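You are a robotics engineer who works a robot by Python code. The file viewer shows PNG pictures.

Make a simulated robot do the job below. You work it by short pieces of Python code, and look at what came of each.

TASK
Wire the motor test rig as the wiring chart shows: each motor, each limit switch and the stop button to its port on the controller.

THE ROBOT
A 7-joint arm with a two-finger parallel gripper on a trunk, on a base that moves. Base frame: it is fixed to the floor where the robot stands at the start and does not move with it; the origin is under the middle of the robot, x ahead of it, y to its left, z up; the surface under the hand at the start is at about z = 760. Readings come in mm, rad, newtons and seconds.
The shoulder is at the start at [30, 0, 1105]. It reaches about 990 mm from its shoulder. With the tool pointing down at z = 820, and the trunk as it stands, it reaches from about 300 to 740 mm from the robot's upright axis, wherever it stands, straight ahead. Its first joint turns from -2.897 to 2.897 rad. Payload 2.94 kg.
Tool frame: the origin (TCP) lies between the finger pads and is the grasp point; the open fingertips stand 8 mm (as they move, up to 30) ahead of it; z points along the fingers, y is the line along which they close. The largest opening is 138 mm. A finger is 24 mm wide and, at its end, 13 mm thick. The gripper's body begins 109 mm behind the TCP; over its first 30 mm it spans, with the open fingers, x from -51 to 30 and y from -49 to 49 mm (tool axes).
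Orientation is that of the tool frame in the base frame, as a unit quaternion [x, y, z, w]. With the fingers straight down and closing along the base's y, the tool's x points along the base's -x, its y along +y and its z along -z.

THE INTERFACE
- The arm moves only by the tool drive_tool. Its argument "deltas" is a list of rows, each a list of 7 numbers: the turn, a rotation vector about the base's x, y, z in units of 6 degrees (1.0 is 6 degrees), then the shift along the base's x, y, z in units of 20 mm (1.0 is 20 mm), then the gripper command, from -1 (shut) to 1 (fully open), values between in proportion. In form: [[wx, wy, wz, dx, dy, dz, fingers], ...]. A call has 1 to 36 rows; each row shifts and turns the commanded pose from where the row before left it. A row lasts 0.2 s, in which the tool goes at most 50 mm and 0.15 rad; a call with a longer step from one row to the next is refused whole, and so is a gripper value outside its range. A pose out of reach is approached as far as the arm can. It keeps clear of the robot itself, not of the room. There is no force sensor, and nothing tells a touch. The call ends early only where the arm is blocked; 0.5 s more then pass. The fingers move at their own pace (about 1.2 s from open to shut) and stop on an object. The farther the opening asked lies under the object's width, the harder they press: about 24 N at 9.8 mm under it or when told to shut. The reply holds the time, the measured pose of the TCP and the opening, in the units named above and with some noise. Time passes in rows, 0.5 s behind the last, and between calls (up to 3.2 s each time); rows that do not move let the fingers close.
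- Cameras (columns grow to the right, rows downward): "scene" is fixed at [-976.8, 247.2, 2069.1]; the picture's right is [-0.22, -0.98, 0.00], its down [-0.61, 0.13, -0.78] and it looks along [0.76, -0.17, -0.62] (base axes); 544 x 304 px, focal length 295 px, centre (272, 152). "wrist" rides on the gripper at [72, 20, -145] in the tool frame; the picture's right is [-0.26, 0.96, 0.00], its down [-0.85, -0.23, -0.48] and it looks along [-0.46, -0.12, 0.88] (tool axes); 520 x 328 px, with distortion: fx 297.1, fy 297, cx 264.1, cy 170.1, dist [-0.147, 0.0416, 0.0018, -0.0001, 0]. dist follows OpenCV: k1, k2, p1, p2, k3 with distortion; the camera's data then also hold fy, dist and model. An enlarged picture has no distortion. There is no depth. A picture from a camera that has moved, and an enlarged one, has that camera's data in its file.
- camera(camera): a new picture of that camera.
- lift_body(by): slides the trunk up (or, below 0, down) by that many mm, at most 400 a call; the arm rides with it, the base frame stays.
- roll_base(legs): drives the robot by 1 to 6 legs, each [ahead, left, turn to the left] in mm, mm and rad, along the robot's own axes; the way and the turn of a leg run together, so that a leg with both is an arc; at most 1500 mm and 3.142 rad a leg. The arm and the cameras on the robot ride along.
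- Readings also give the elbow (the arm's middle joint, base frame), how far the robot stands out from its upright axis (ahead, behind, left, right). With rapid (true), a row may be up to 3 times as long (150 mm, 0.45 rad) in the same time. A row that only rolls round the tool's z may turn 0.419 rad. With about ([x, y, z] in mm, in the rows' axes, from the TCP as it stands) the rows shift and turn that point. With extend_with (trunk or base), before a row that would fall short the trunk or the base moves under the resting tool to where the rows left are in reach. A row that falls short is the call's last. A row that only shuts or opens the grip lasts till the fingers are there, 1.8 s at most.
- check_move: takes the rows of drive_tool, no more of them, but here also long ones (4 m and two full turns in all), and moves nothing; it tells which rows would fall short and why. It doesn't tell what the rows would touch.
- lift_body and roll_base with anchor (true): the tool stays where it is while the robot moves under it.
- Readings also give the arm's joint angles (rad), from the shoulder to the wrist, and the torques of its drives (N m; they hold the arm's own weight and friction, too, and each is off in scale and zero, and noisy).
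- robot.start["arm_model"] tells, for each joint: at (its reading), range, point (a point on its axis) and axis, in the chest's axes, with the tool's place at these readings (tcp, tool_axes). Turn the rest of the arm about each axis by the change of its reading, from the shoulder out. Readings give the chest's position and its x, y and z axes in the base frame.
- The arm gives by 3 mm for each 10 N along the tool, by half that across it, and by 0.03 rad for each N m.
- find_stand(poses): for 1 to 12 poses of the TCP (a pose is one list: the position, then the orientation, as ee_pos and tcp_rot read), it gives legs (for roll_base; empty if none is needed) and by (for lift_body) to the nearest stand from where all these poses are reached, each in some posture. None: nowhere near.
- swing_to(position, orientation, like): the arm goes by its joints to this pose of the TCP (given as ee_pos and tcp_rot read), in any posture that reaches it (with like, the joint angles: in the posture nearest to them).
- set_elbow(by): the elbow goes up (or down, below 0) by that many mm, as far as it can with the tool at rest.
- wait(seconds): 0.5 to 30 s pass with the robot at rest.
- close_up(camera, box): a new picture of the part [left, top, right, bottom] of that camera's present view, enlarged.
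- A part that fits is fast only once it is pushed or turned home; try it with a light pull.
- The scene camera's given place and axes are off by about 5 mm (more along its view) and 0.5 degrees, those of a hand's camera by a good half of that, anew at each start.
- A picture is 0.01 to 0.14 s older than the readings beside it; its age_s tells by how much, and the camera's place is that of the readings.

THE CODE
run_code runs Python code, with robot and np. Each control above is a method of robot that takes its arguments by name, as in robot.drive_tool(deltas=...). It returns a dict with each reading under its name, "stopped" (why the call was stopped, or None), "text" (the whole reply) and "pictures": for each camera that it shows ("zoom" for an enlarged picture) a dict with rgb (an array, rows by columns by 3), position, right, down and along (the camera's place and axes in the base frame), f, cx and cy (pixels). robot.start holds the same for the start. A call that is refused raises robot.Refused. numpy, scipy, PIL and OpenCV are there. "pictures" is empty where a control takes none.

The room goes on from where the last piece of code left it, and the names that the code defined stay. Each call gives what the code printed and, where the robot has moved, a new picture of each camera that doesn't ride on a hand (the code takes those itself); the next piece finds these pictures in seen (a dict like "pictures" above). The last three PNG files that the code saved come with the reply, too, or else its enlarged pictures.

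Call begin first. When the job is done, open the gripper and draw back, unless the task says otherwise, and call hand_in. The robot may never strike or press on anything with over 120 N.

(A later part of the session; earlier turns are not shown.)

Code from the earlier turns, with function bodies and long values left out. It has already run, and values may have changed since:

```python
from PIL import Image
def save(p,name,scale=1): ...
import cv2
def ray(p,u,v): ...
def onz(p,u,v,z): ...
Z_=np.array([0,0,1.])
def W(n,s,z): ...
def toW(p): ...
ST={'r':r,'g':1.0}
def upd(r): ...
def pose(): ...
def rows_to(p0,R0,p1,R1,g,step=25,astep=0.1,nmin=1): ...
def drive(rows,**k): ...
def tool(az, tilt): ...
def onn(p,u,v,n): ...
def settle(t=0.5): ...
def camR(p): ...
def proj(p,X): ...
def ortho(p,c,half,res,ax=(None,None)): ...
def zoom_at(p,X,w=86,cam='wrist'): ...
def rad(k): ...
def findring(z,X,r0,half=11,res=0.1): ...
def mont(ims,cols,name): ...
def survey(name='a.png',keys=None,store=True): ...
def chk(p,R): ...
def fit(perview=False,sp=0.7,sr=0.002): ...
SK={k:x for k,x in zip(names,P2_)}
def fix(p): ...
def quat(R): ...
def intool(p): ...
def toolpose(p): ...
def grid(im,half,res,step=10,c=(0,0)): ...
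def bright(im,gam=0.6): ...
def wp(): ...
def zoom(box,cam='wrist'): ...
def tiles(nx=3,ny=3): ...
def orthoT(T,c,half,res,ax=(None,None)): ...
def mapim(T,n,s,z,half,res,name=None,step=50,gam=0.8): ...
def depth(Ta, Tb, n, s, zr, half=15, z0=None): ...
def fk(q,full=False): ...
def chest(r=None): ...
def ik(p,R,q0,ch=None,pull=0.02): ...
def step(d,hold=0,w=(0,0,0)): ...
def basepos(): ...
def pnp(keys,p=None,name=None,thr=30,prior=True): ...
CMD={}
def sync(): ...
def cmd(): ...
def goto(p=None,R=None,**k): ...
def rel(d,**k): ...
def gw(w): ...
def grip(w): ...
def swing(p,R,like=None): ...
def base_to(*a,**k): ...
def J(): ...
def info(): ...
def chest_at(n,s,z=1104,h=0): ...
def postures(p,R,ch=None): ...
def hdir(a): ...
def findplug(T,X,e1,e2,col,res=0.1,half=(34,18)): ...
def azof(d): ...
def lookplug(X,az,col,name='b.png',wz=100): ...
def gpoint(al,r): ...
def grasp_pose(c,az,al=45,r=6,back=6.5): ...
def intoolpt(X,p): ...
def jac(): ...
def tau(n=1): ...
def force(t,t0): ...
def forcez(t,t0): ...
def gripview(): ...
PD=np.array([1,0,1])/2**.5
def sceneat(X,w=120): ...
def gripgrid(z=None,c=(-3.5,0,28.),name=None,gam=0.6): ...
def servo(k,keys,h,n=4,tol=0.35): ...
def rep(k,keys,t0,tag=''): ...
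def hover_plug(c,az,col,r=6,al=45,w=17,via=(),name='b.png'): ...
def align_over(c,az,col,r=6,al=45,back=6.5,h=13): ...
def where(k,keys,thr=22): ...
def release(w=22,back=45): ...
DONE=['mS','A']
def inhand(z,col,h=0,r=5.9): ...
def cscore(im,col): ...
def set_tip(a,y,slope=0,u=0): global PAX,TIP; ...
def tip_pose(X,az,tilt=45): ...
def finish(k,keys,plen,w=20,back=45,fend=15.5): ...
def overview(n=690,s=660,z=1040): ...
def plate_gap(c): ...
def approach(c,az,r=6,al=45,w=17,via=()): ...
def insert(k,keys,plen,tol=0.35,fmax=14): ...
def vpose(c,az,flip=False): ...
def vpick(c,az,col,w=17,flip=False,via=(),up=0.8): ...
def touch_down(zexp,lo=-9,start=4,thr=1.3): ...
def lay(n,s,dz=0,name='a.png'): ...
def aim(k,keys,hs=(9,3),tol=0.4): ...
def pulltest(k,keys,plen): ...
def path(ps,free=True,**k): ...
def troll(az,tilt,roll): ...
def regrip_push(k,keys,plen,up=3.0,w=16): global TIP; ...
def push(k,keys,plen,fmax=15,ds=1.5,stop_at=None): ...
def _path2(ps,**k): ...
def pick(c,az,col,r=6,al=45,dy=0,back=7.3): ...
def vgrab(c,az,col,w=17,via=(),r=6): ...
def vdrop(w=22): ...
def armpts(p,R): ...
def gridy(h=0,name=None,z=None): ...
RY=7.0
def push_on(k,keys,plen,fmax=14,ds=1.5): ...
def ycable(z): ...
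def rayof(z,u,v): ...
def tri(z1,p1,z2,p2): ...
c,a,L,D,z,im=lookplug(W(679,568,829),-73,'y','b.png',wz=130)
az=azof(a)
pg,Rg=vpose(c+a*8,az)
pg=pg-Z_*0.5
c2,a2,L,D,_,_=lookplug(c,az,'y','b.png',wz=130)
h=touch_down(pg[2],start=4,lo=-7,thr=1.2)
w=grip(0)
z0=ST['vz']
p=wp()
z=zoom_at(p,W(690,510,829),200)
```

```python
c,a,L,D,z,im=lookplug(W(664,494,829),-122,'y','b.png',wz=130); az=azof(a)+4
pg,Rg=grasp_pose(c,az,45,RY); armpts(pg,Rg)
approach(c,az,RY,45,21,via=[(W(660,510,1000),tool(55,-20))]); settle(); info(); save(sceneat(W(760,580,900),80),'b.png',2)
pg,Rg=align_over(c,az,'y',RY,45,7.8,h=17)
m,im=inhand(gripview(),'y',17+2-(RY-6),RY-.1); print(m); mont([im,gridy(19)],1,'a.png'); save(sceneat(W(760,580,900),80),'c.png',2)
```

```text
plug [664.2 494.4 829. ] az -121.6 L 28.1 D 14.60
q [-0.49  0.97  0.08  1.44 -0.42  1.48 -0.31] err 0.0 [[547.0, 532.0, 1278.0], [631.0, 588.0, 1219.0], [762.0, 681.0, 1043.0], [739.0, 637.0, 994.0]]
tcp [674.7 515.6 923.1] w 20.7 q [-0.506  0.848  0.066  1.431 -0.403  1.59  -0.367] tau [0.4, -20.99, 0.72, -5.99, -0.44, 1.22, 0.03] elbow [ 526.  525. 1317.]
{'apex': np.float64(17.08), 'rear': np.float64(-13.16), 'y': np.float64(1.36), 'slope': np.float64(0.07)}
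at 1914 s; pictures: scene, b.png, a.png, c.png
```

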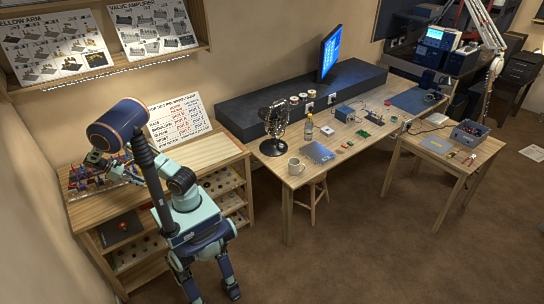

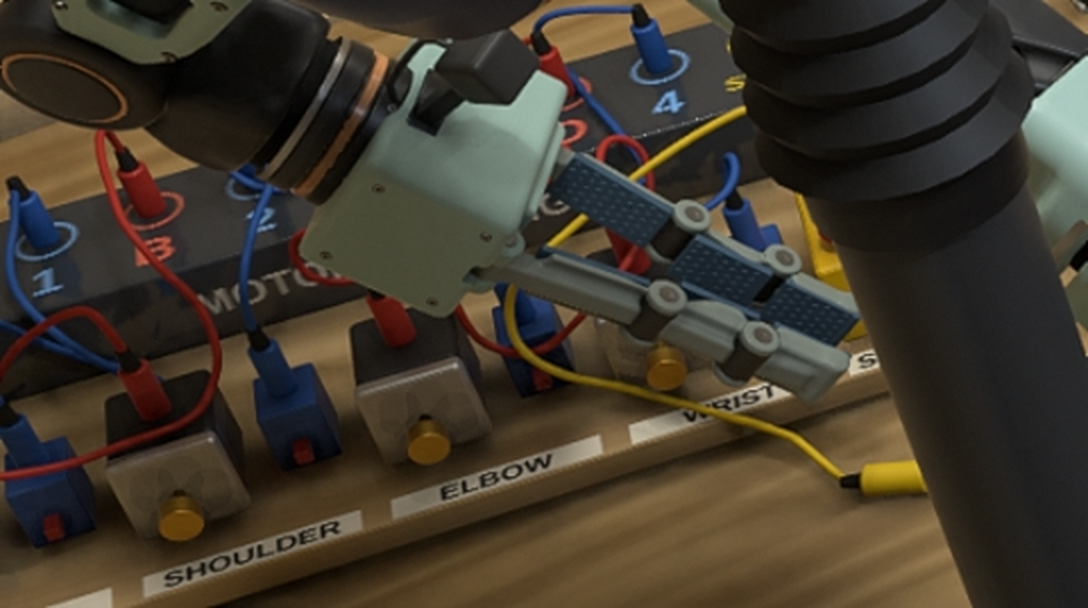

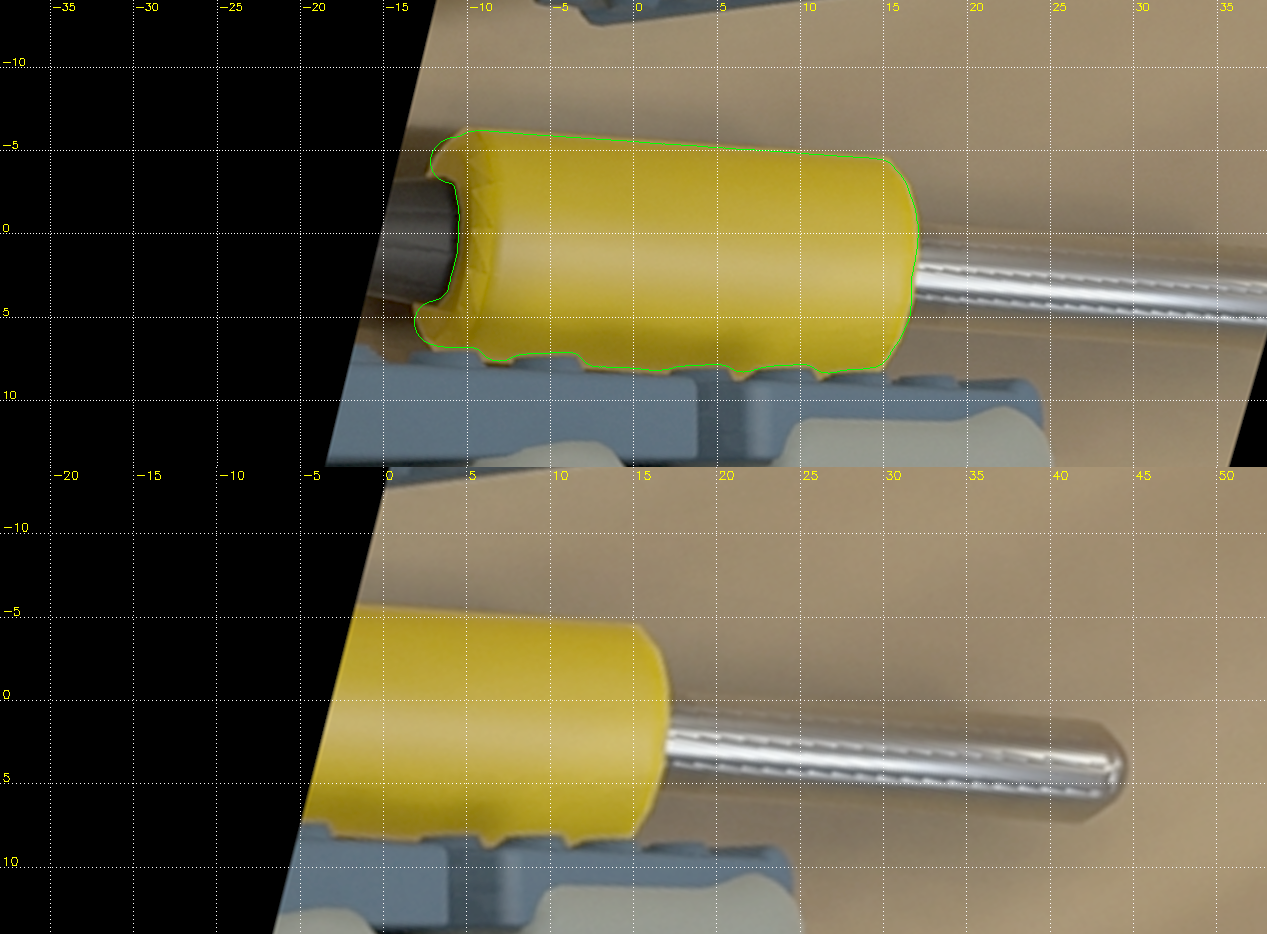

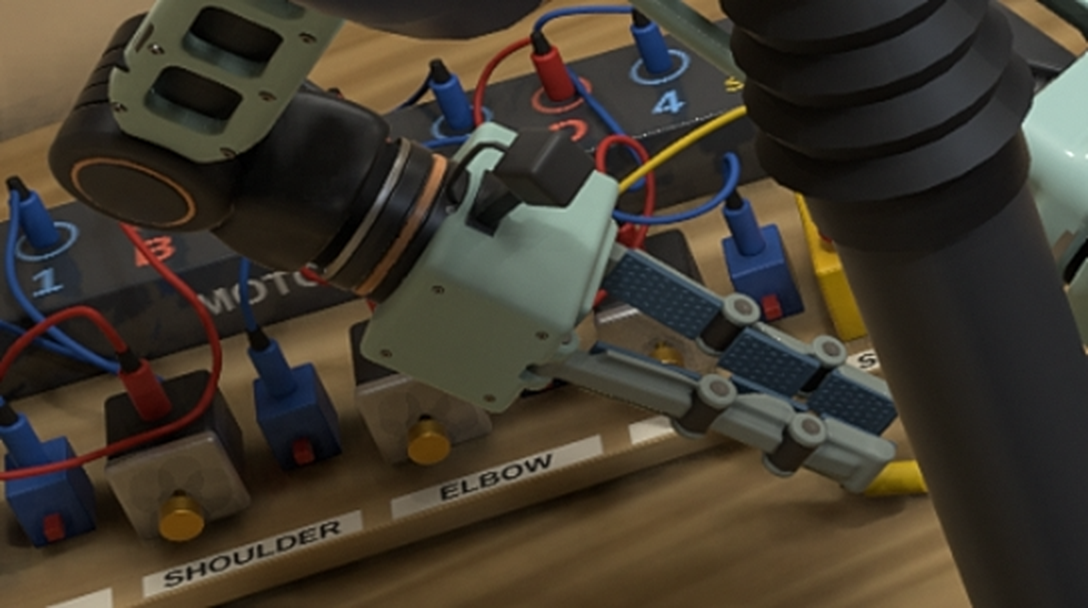

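```python
rel(Rg[:,1]*0.6-Rg@PD*0.8)
for it in range(3):
    h=touch_down(pg[2],thr=1.3); m,im=inhand(gripview(),'y',-1,RY-.1); print(m)
    if m is None or 16.5<m['apex']<19: break
    rel([0,0,3.5]); rel(Rg@PD*(m['apex']-17.8))
assert h<2 and m is not None
w=grip(0); rel([0,0,18],step=6); settle(); m,im2=inhand(gripview(),'y',-1,RY-.1); print(w,m); mont([im,gridy(0)],1,'a.png'); info()
```

```text
touch at -3.9 [-0.0, 0.0, -0.0, -0.2, 0.1, 0.2, -0.1, -0.2, -0.1, 0.0, -0.2, 0.3, 2.6]
{'apex': np.float64(17.14), 'rear': np.float64(-13.16), 'y': np.float64(0.52), 'slope': np.float64(0.07)}
14.5 {'apex': np.float64(17.38), 'rear': np.float64(-11.66), 'y': np.float64(0.44), 'slope': np.float64(0.048)}
tcp [673.5 512.9 864.1] w 14.5 q [-0.506  0.946  0.059  1.435 -0.41   1.497 -0.332] tau [0.67, -21.0, 0.61, -5.77, -0.41, 1.25, 0.03] elbow [ 543.  533. 1285.]
at 1925 s; pictures: scene, a.png
```

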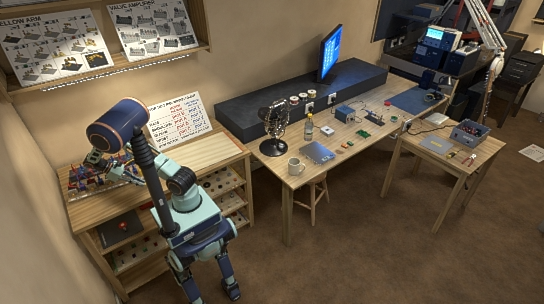

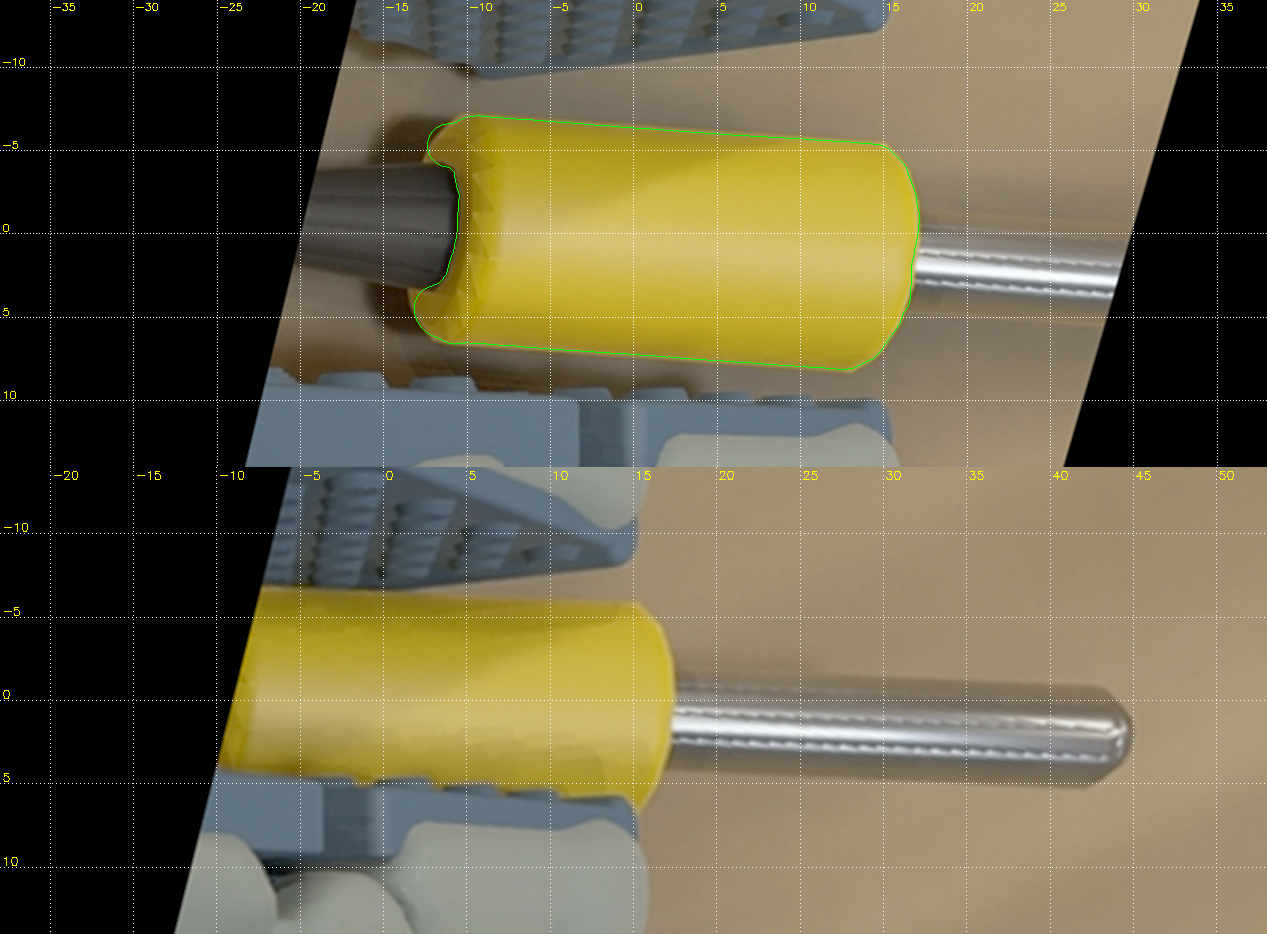

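```python
set_tip(43.9,2.15,0.04,1.0)
path([(W(672,530,905),tool(64,-42)),(W(675,600,930),tool(66,-32)),(W(700,620,1010),tool(66,-20)),(W(750,600,1100),tool(66,-5)),(W(790,545,1160),tool(64,5))],step=9,astep=0.06); settle(1.0); info()
save(wp(),'a.png',2); save(sceneat(W(800,560,940),90),'b.png',2)
```

```text
tcp [ 790.2  545.3 1160. ] w 14.5 q [-0.138  0.421  0.202  1.218 -0.028  1.449 -0.78 ] tau [0.73, -17.67, 1.27, -8.89, 0.08, -0.14, 0.02] elbow [ 445.  411. 1417.]
at 1936 s; pictures: scene, a.png, b.png
```

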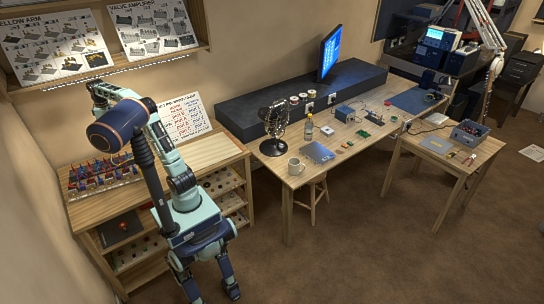

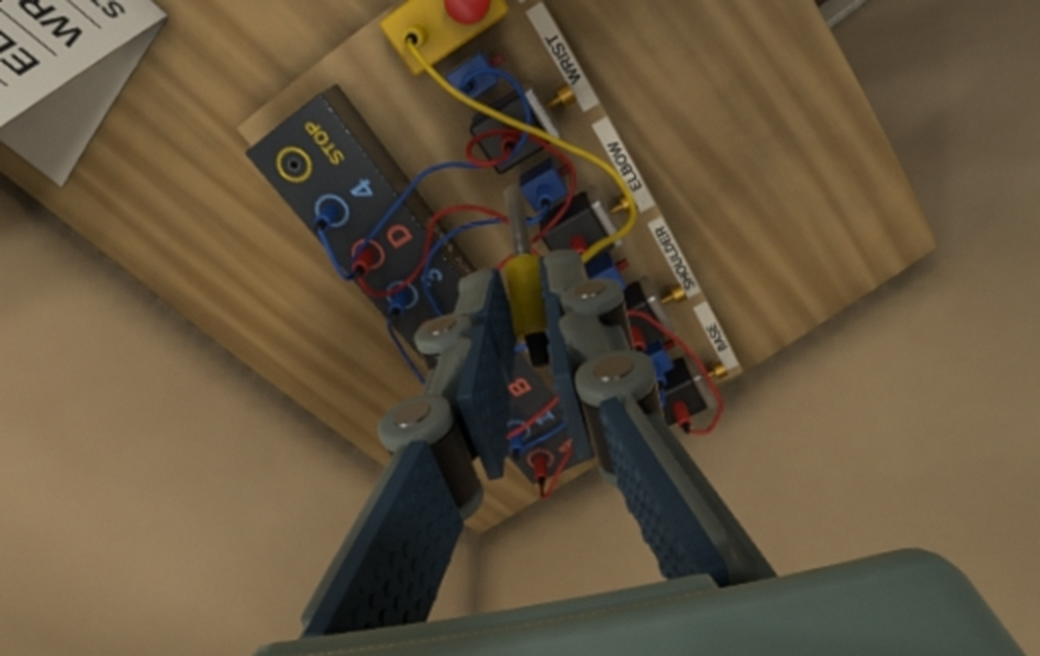

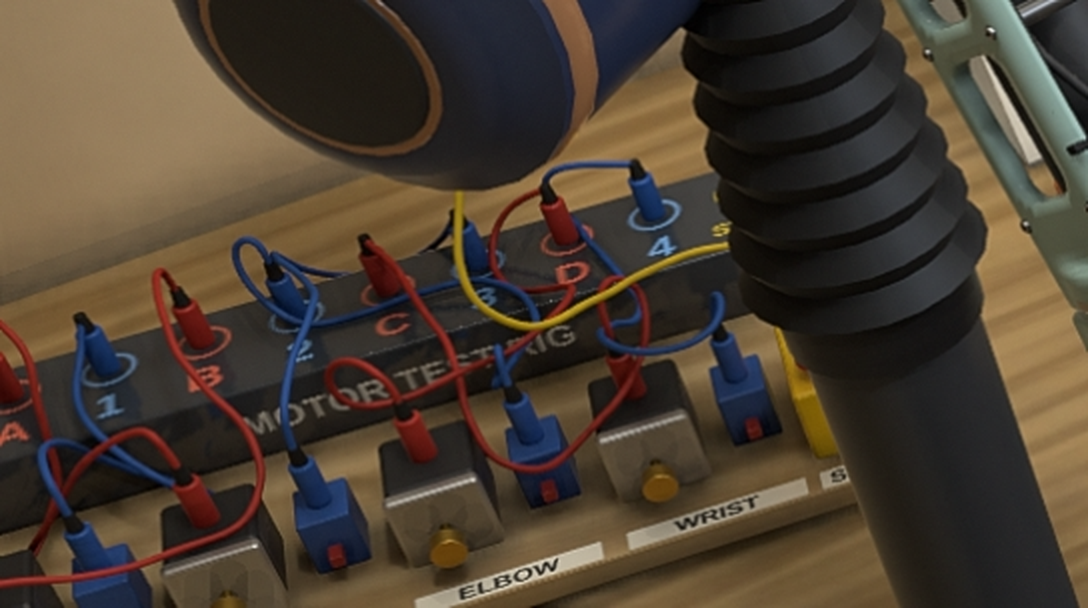

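```python
pt,Rt=tip_pose(SK['STOP']+Z_*50,60); armpts(pt,Rt); armpts(*tip_pose(SK['STOP']-Z_*30,60))
path([(W(845,515,1120),tool(62,35)),(W(905,485,1050),tool(60,45)),(pt,Rt)],step=9,astep=0.06); settle(1.0); info()
p=wp(); save(p,'a.png',2); save(sceneat(W(860,500,920),80),'b.png',2); gridy(0,'c.png')
```

```text
q [ 0.3   0.68  0.15  1.51  0.9   0.84 -1.83] err 0.0 [[516.0, 311.0, 1361.0], [626.0, 296.0, 1324.0], [820.0, 276.0, 1186.0], [846.0, 318.0, 1136.0]]
q [ 0.31  0.81  0.17  1.54  0.99  0.74 -2.01] err 0.0 [[546.0, 299.0, 1325.0], [649.0, 287.0, 1272.0], [820.0, 276.0, 1106.0], [846.0, 318.0, 1056.0]]
tcp [921.2 438.1 995.1] w 13.9 q [ 0.452  0.702  0.38   1.522  0.721  0.761 -1.733] tau [0.65, -19.88, 3.55, -8.24, 0.87, 0.1, 0.02] elbow [ 508.  282. 1358.]
at 1943 s; pictures: scene, a.png, b.png, c.png
```

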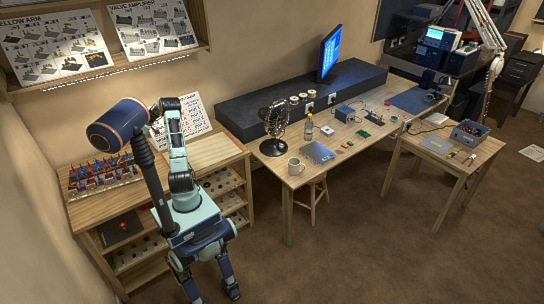

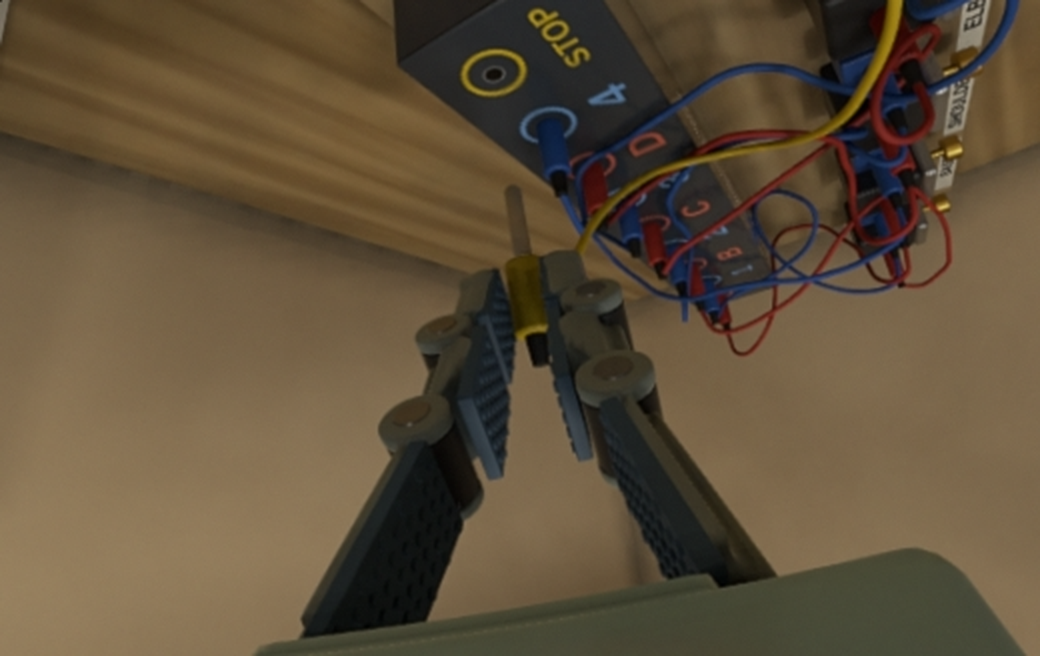

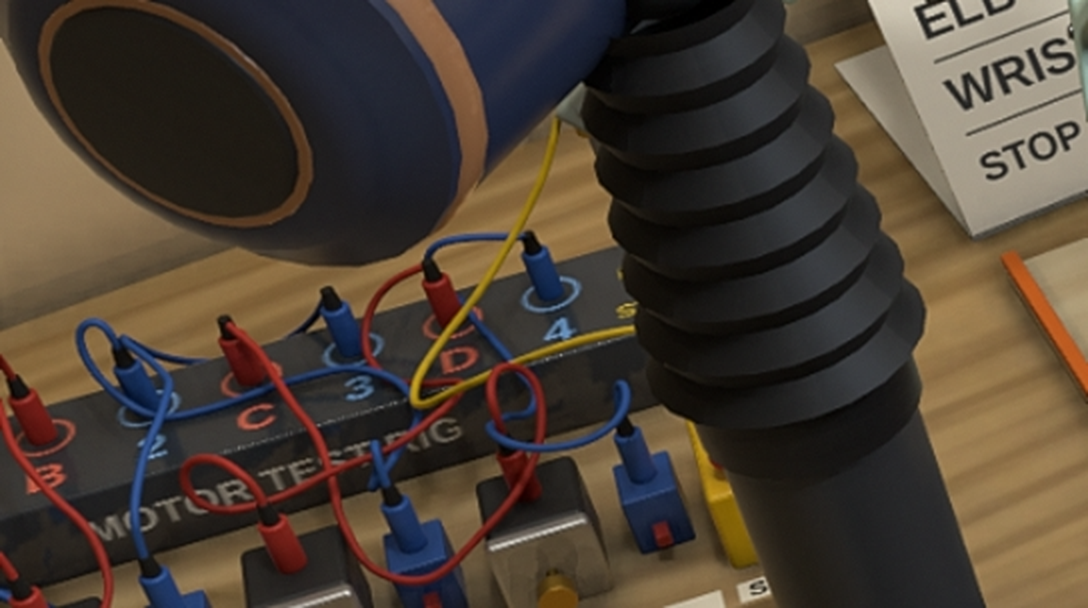

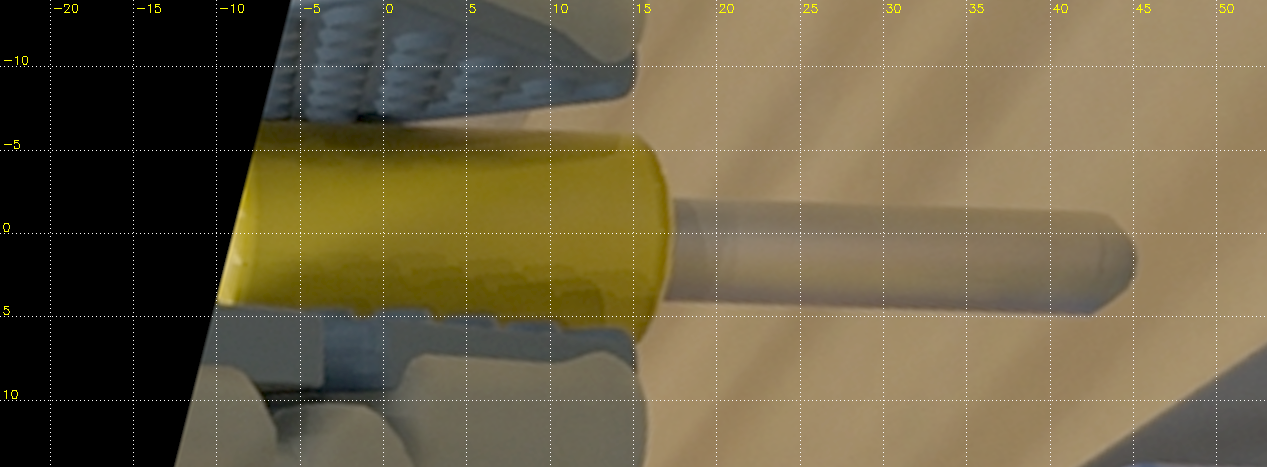

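```python
set_tip(44.0,1.8,0.022,1.0)
goto(*tip_pose(SK['STOP']+Z_*22,60),step=7); settle(0.8)
KS=['STOP']
d,e,_=where('STOP',KS); print(toW(d).round(2),e)
for h in (10,4.5):
    for i in range(5):
        assert 'STOP' in e
        err=d-Z_*h
        if np.linalg.norm(err[:2])<(0.4 if h<5 else 1.2) and abs(err[2])<1.2: break
        rel(-err*(0.9 if i<1 else 0.7),step=5); d,e,_=where('STOP',KS); print(h,toW(d).round(2),e)
info(); p=wp(); save(p,'a.png',2); Image.fromarray(bright(zoom_at(p,SK['STOP']+Z_*3,86)['rgb'],0.5)).resize((1040,654)).save('b.png')
```

```text
[ 1.3   0.98 21.02] {'STOP': 0.0}
10 [-0.22 -1.19 11.94] {'STOP': 0.0}
10 [ 0.78  0.07 10.13] {'STOP': 0.0}
4.5 [-0.77  0.56  5.86] {'STOP': 0.0}
4.5 [-0.69  0.3   5.53] {'STOP': 0.0}
4.5 [0.48 0.2  4.81] {'STOP': 0.0}
4.5 [-0.1  -0.45  4.07] {'STOP': 0.0}
4.5 [-0.76  0.25  4.95] {'STOP': 0.0}
tcp [922.6 437.8 948.3] w 13.9 q [ 0.468  0.787  0.4    1.531  0.737  0.705 -1.798] tau [0.33, -20.94, 3.56, -7.48, 0.73, 0.15, 0.1] elbow [ 525.  267. 1334.]
at 1949 s; pictures: scene, a.png, b.png
```

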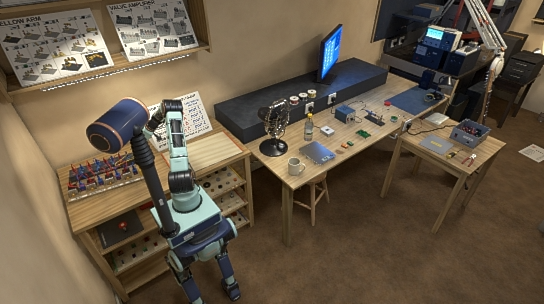

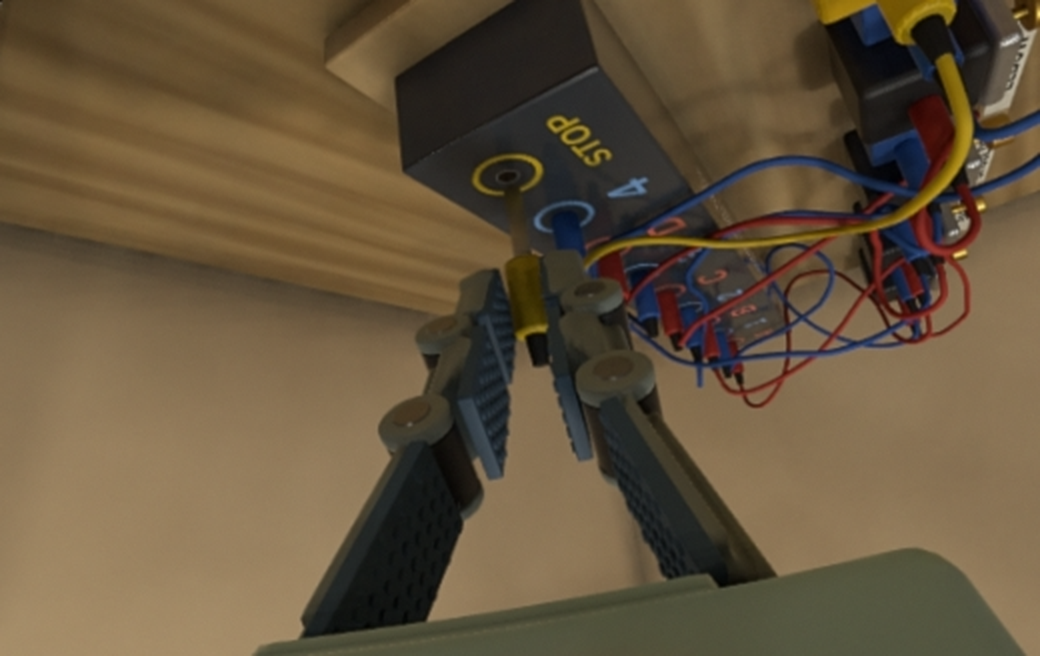

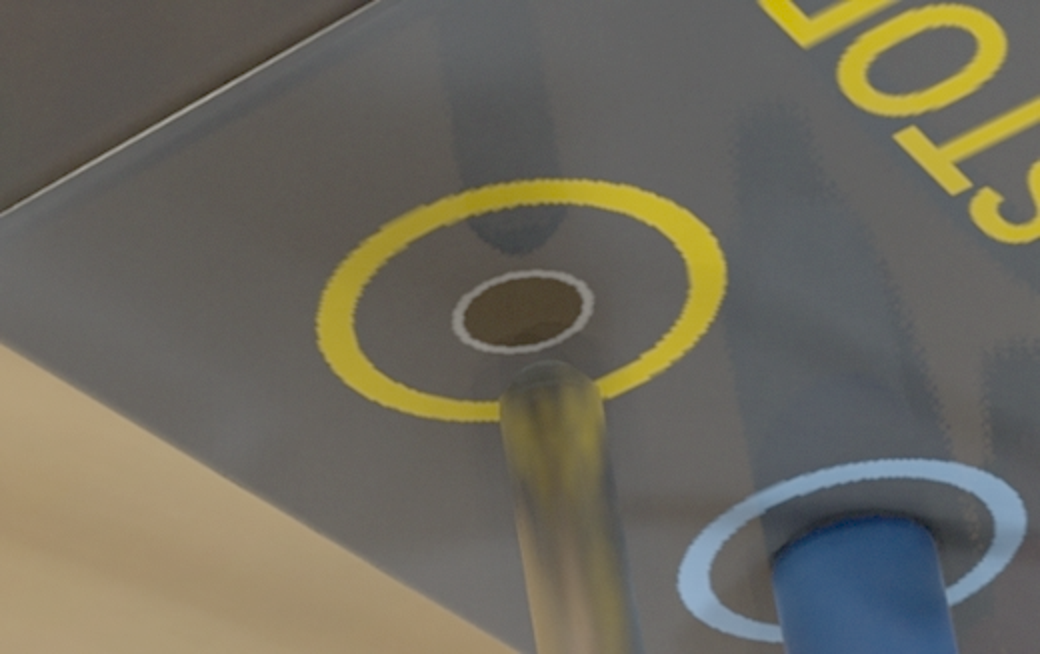

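```python
t0=tau(2); ST['t0']=t0; d=where('STOP',KS)[0]
off=d-np.mean([where('STOP',[])[0] for _ in range(4)],0); print('off',off.round(2))
rel(np.r_[-0.7*d[:2],-2.0],free=False); log=[]
for i in range(30):
    t=tau(1); f=force(t,t0); fz=forcez(t,t0); d=where('STOP',[])[0]+off; w_=toW(d); log.append('(%.1f %.1f %.1f|%.0f)'%(*w_,fz))
    if d[2]>-1.5 and fz>5: print('MISS?'); break
    if d[2]<-16 or fz>14: break
    lat=np.zeros(3)
    if d[2]<-2.5: lat[:2]=np.clip(0.15*f[:2],-.5,.5)*(np.abs(f[:2])>2)
    rel(lat-Z_*(1.0 if d[2]>-1 else 1.5),free=False)
print(' '.join(log)); info(); p=wp(); save(p,'a.png',2); gridy(0,'c.png')
```

```text
off [-0.16 -0.54 -0.88]
(-1.0 -1.0 3.4|-0) (-0.5 0.2 1.0|-0) (-1.1 0.3 1.1|-0) (-0.6 -0.7 -0.3|-0) (-0.2 0.8 -1.3|-0) (0.4 0.9 -2.8|0) (-0.3 0.9 -4.9|-0) (-1.2 0.6 -5.8|-1) (-0.1 0.3 -7.2|-0) (-0.3 1.8 -9.8|0) (-0.9 0.1 -11.4|2) (-1.0 0.3 -11.1|3) (-0.3 1.3 -12.0|5) (0.1 0.2 -14.0|4) (-0.5 1.9 -15.5|3) (-0.5 1.9 -15.8|4) (-0.1 -0.0 -17.1|5)
tcp [922.3 438.  926. ] w 13.9 q [ 0.48   0.834  0.415  1.534  0.745  0.672 -1.843] tau [1.54, -18.16, 2.84, -5.88, 0.23, -0.35, -0.03] elbow [ 535.  260. 1321.]
at 1958 s; pictures: scene, a.png, c.png
```

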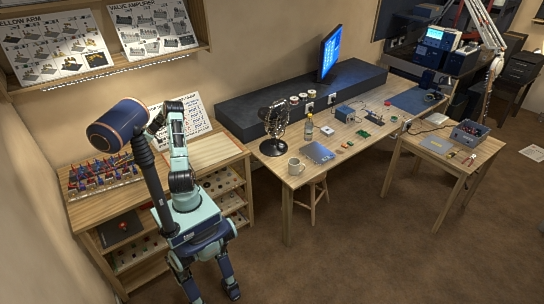

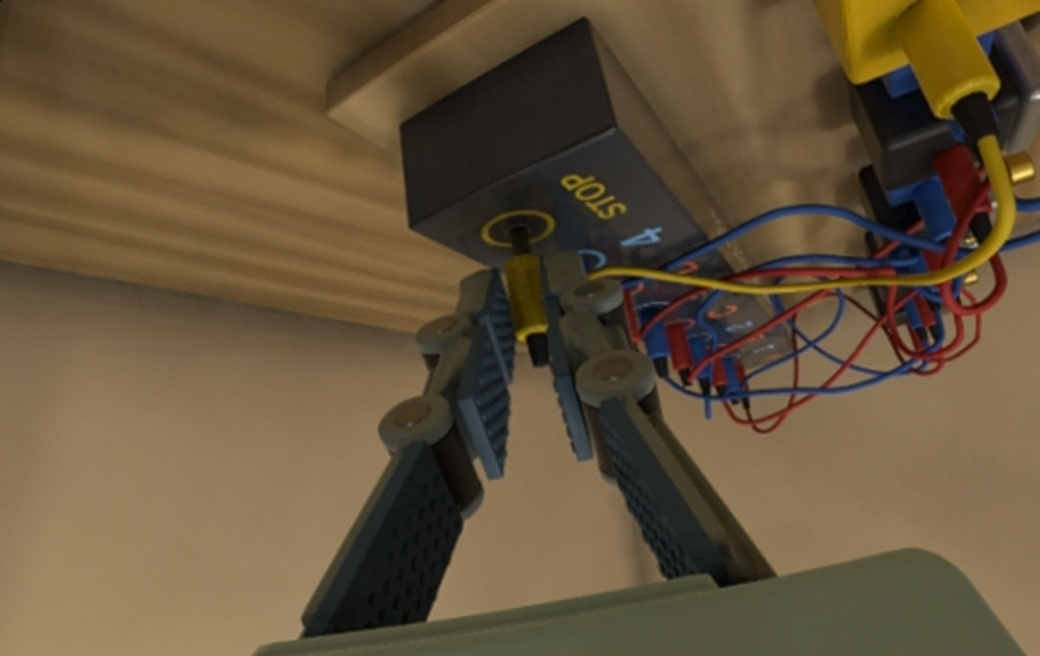

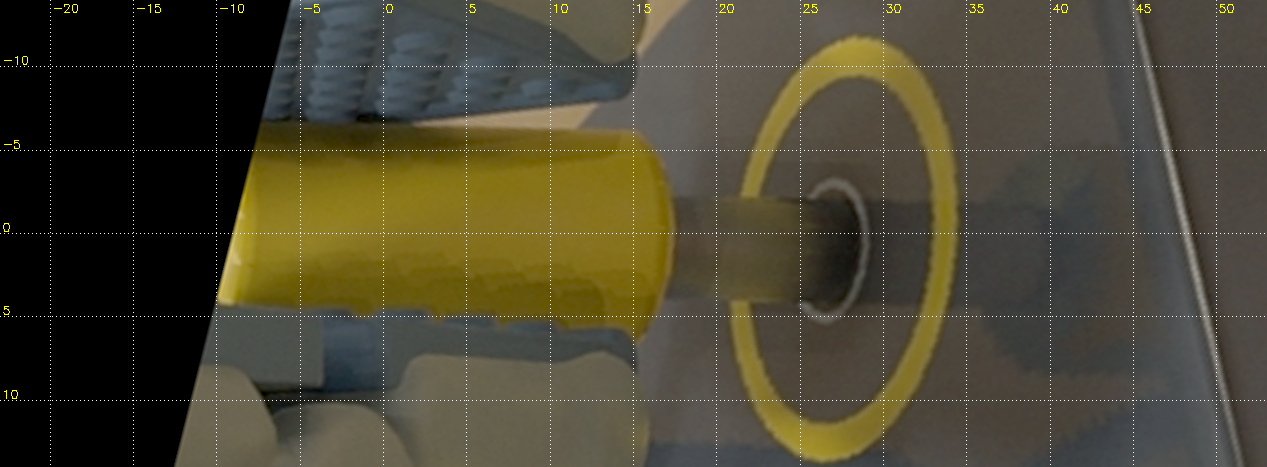

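```python
log=[]
for i in range(30):
    lat=np.zeros(3); lat[:2]=np.clip(0.15*f[:2],-.5,.5)*(np.abs(f[:2])>2)
    rel(lat-Z_*1.5,free=False); t=tau(1); f=force(t,t0); fz=forcez(t,t0); zt=ST['r']['ee_pos'][2]; log.append('(%.1f|%.0f)'%(zt,fz))
    if (zt<914.8 and fz>14) or fz>16.5 or zt<911: break
print(' '.join(log)); info(); p=wp(); Image.fromarray(bright(zoom_at(p,SK['STOP']+Z_*10,86)['rgb'],0.5)).resize((1040,654)).save('b.png'); gridy(0,'c.png')
```

```text
(925.4|7) (924.6|9) (923.9|10) (923.9|11) (921.3|9) (920.5|10) (920.4|10) (918.5|10) (916.3|9) (915.2|10) (913.9|9) (913.8|13) (913.7|16)
tcp [921.4 437.6 913.7] w 13.9 q [ 0.492  0.866  0.429  1.534  0.752  0.651 -1.874] tau [1.06, -12.04, 0.47, -2.88, -0.88, -1.17, -0.04] elbow [ 539.  252. 1315.]
at 1964 s; pictures: scene, b.png, c.png
```

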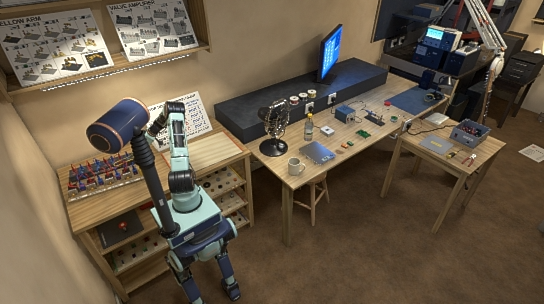

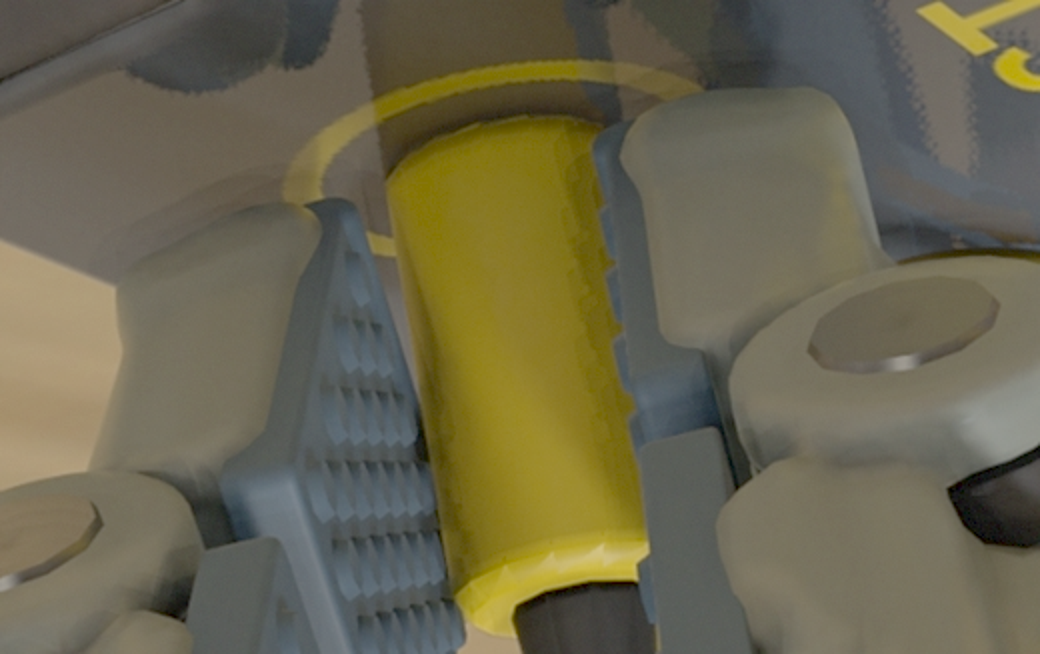

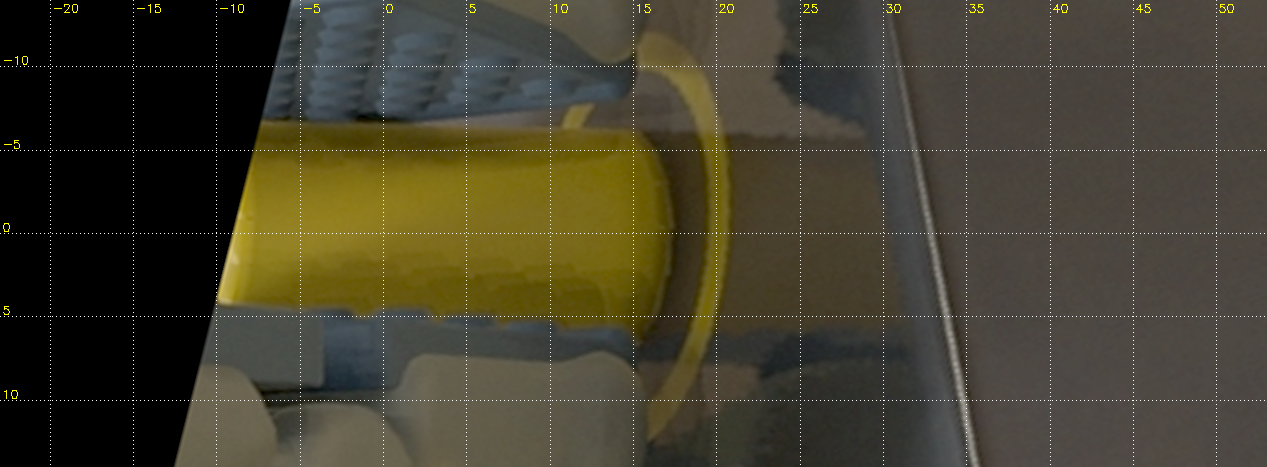

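```python
pulltest('STOP',['STOP'],30); gridy(0,'b.png'); release(19,45); DONE.append('STOP')
Image.fromarray(bright(zoom_at(wp(),SK['STOP']+Z_*15,100)['rgb'])).resize((1040,654)).save('a.png')
path([(W(885,415,1015),tool(58,40)),(W(830,460,1085),tool(40,25)),(W(750,520,1090),tool(15,5))],step=14,astep=0.08)
goto(W(740,620,1110),tool(0,0),g=gw(138)); settle(); T=tiles(3,3); mapim(T,880,640,890,(260,170),0.38,'c.png'); info(); print(DONE)
```

```text
pull -3.8 N: depth -29.45 -> -29.55
 rest 2.0
tcp [ 742.1  619.1 1113.2] w 138.1 q [-0.414  0.424  0.072  1.332 -0.033  1.391  0.496] tau [0.6, -17.91, 0.77, -8.61, 0.0, -0.06, -0.03] elbow [ 437.  455. 1415.]
['mS', 'A', 'sB', '1', 'mB', 'B', 'sE', '2', 'mW', 'C', 'sS', '3', 'mE', 'D', 'sW', '4', 'stop', 'STOP']
at 1976 s; pictures: scene, b.png, a.png, c.png
```

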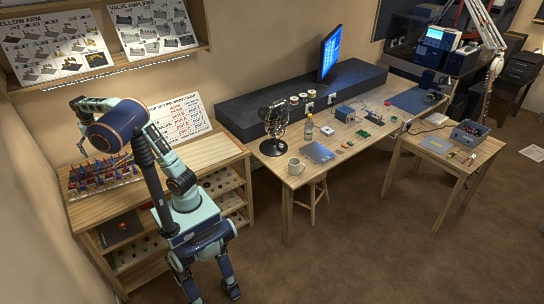

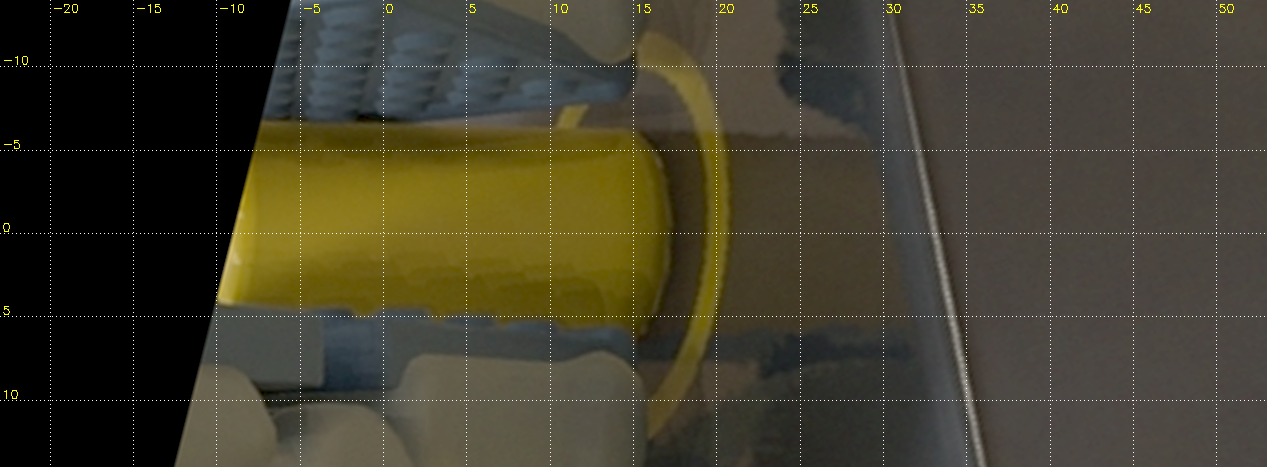

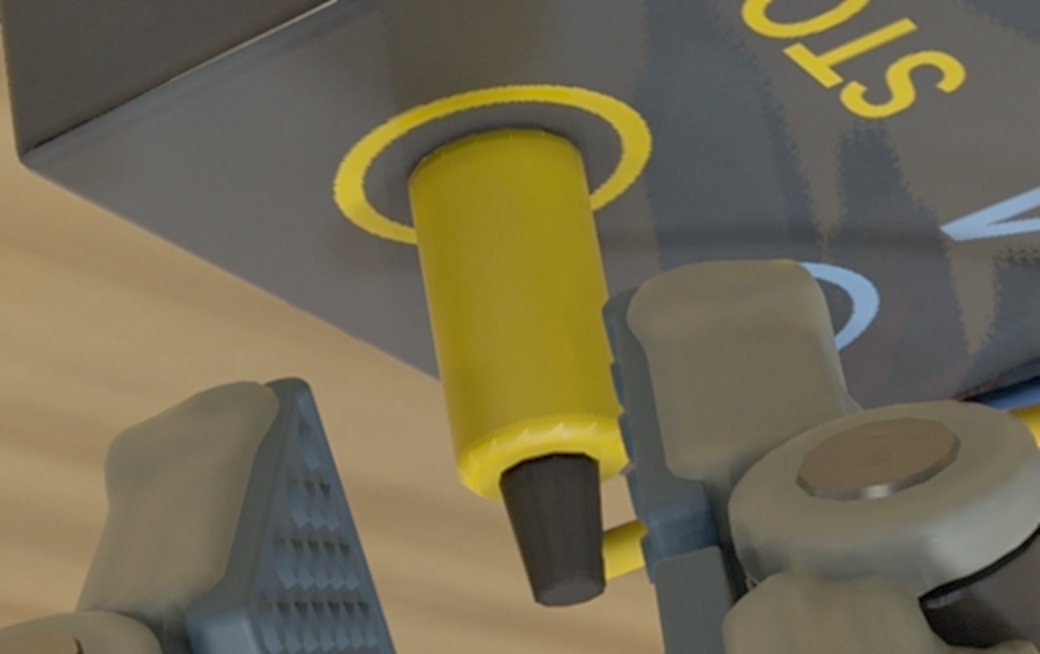

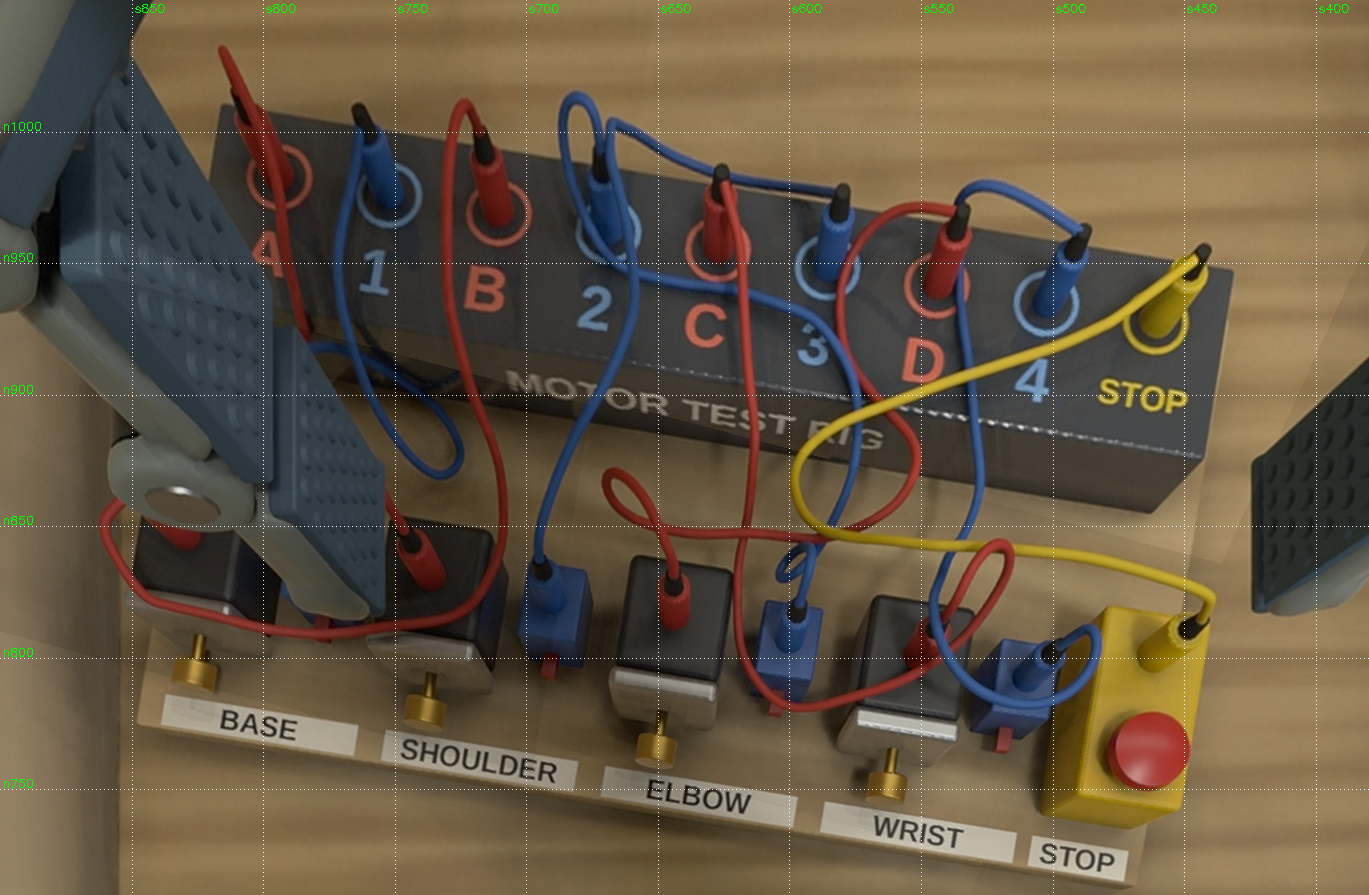

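```python
def foot(p,k):
    X=SK[k]; z=zoom_at(p,X+Z_*12,86); h=X-z['position']; h[2]=0; h/=np.linalg.norm(h); e1=np.cross(h,Z_)
    im=bright(ortho(z,X+Z_*12,(17,24),0.11,(e1,-Z_)),0.55).copy(); cv2.putText(im,k,(4,22),0,0.8,(0,255,0),2); return im
path([(W(690,700,1050),tool(-5,25)),(W(715,725,1000),tool(-5,42))],step=14,astep=0.08); settle(); p=wp(); save(p,'c.png',2)
ims=[foot(p,k) for k in ['A','1','B','2','C','mB','sB','mS','sS','mE']]; mont(ims,5,'a.png')
goto(W(690,535,1000),tool(-5,42),step=14); settle(); p=wp()
ims=[foot(p,k) for k in ['C','3','D','4','STOP','mE','sE','mW','sW','stop']]; mont(ims,5,'b.png'); info()
```

```text
tcp [ 689.9  532.5 1000.5] w 138.1 q [-0.915  0.052 -0.305  2.433 -1.429  0.445  1.99 ] tau [0.38, -8.83, 0.49, -7.47, -0.38, 0.57, 0.03] elbow [ 312.  415. 1459.]
at 1984 s; pictures: scene, c.png, a.png, b.png
```

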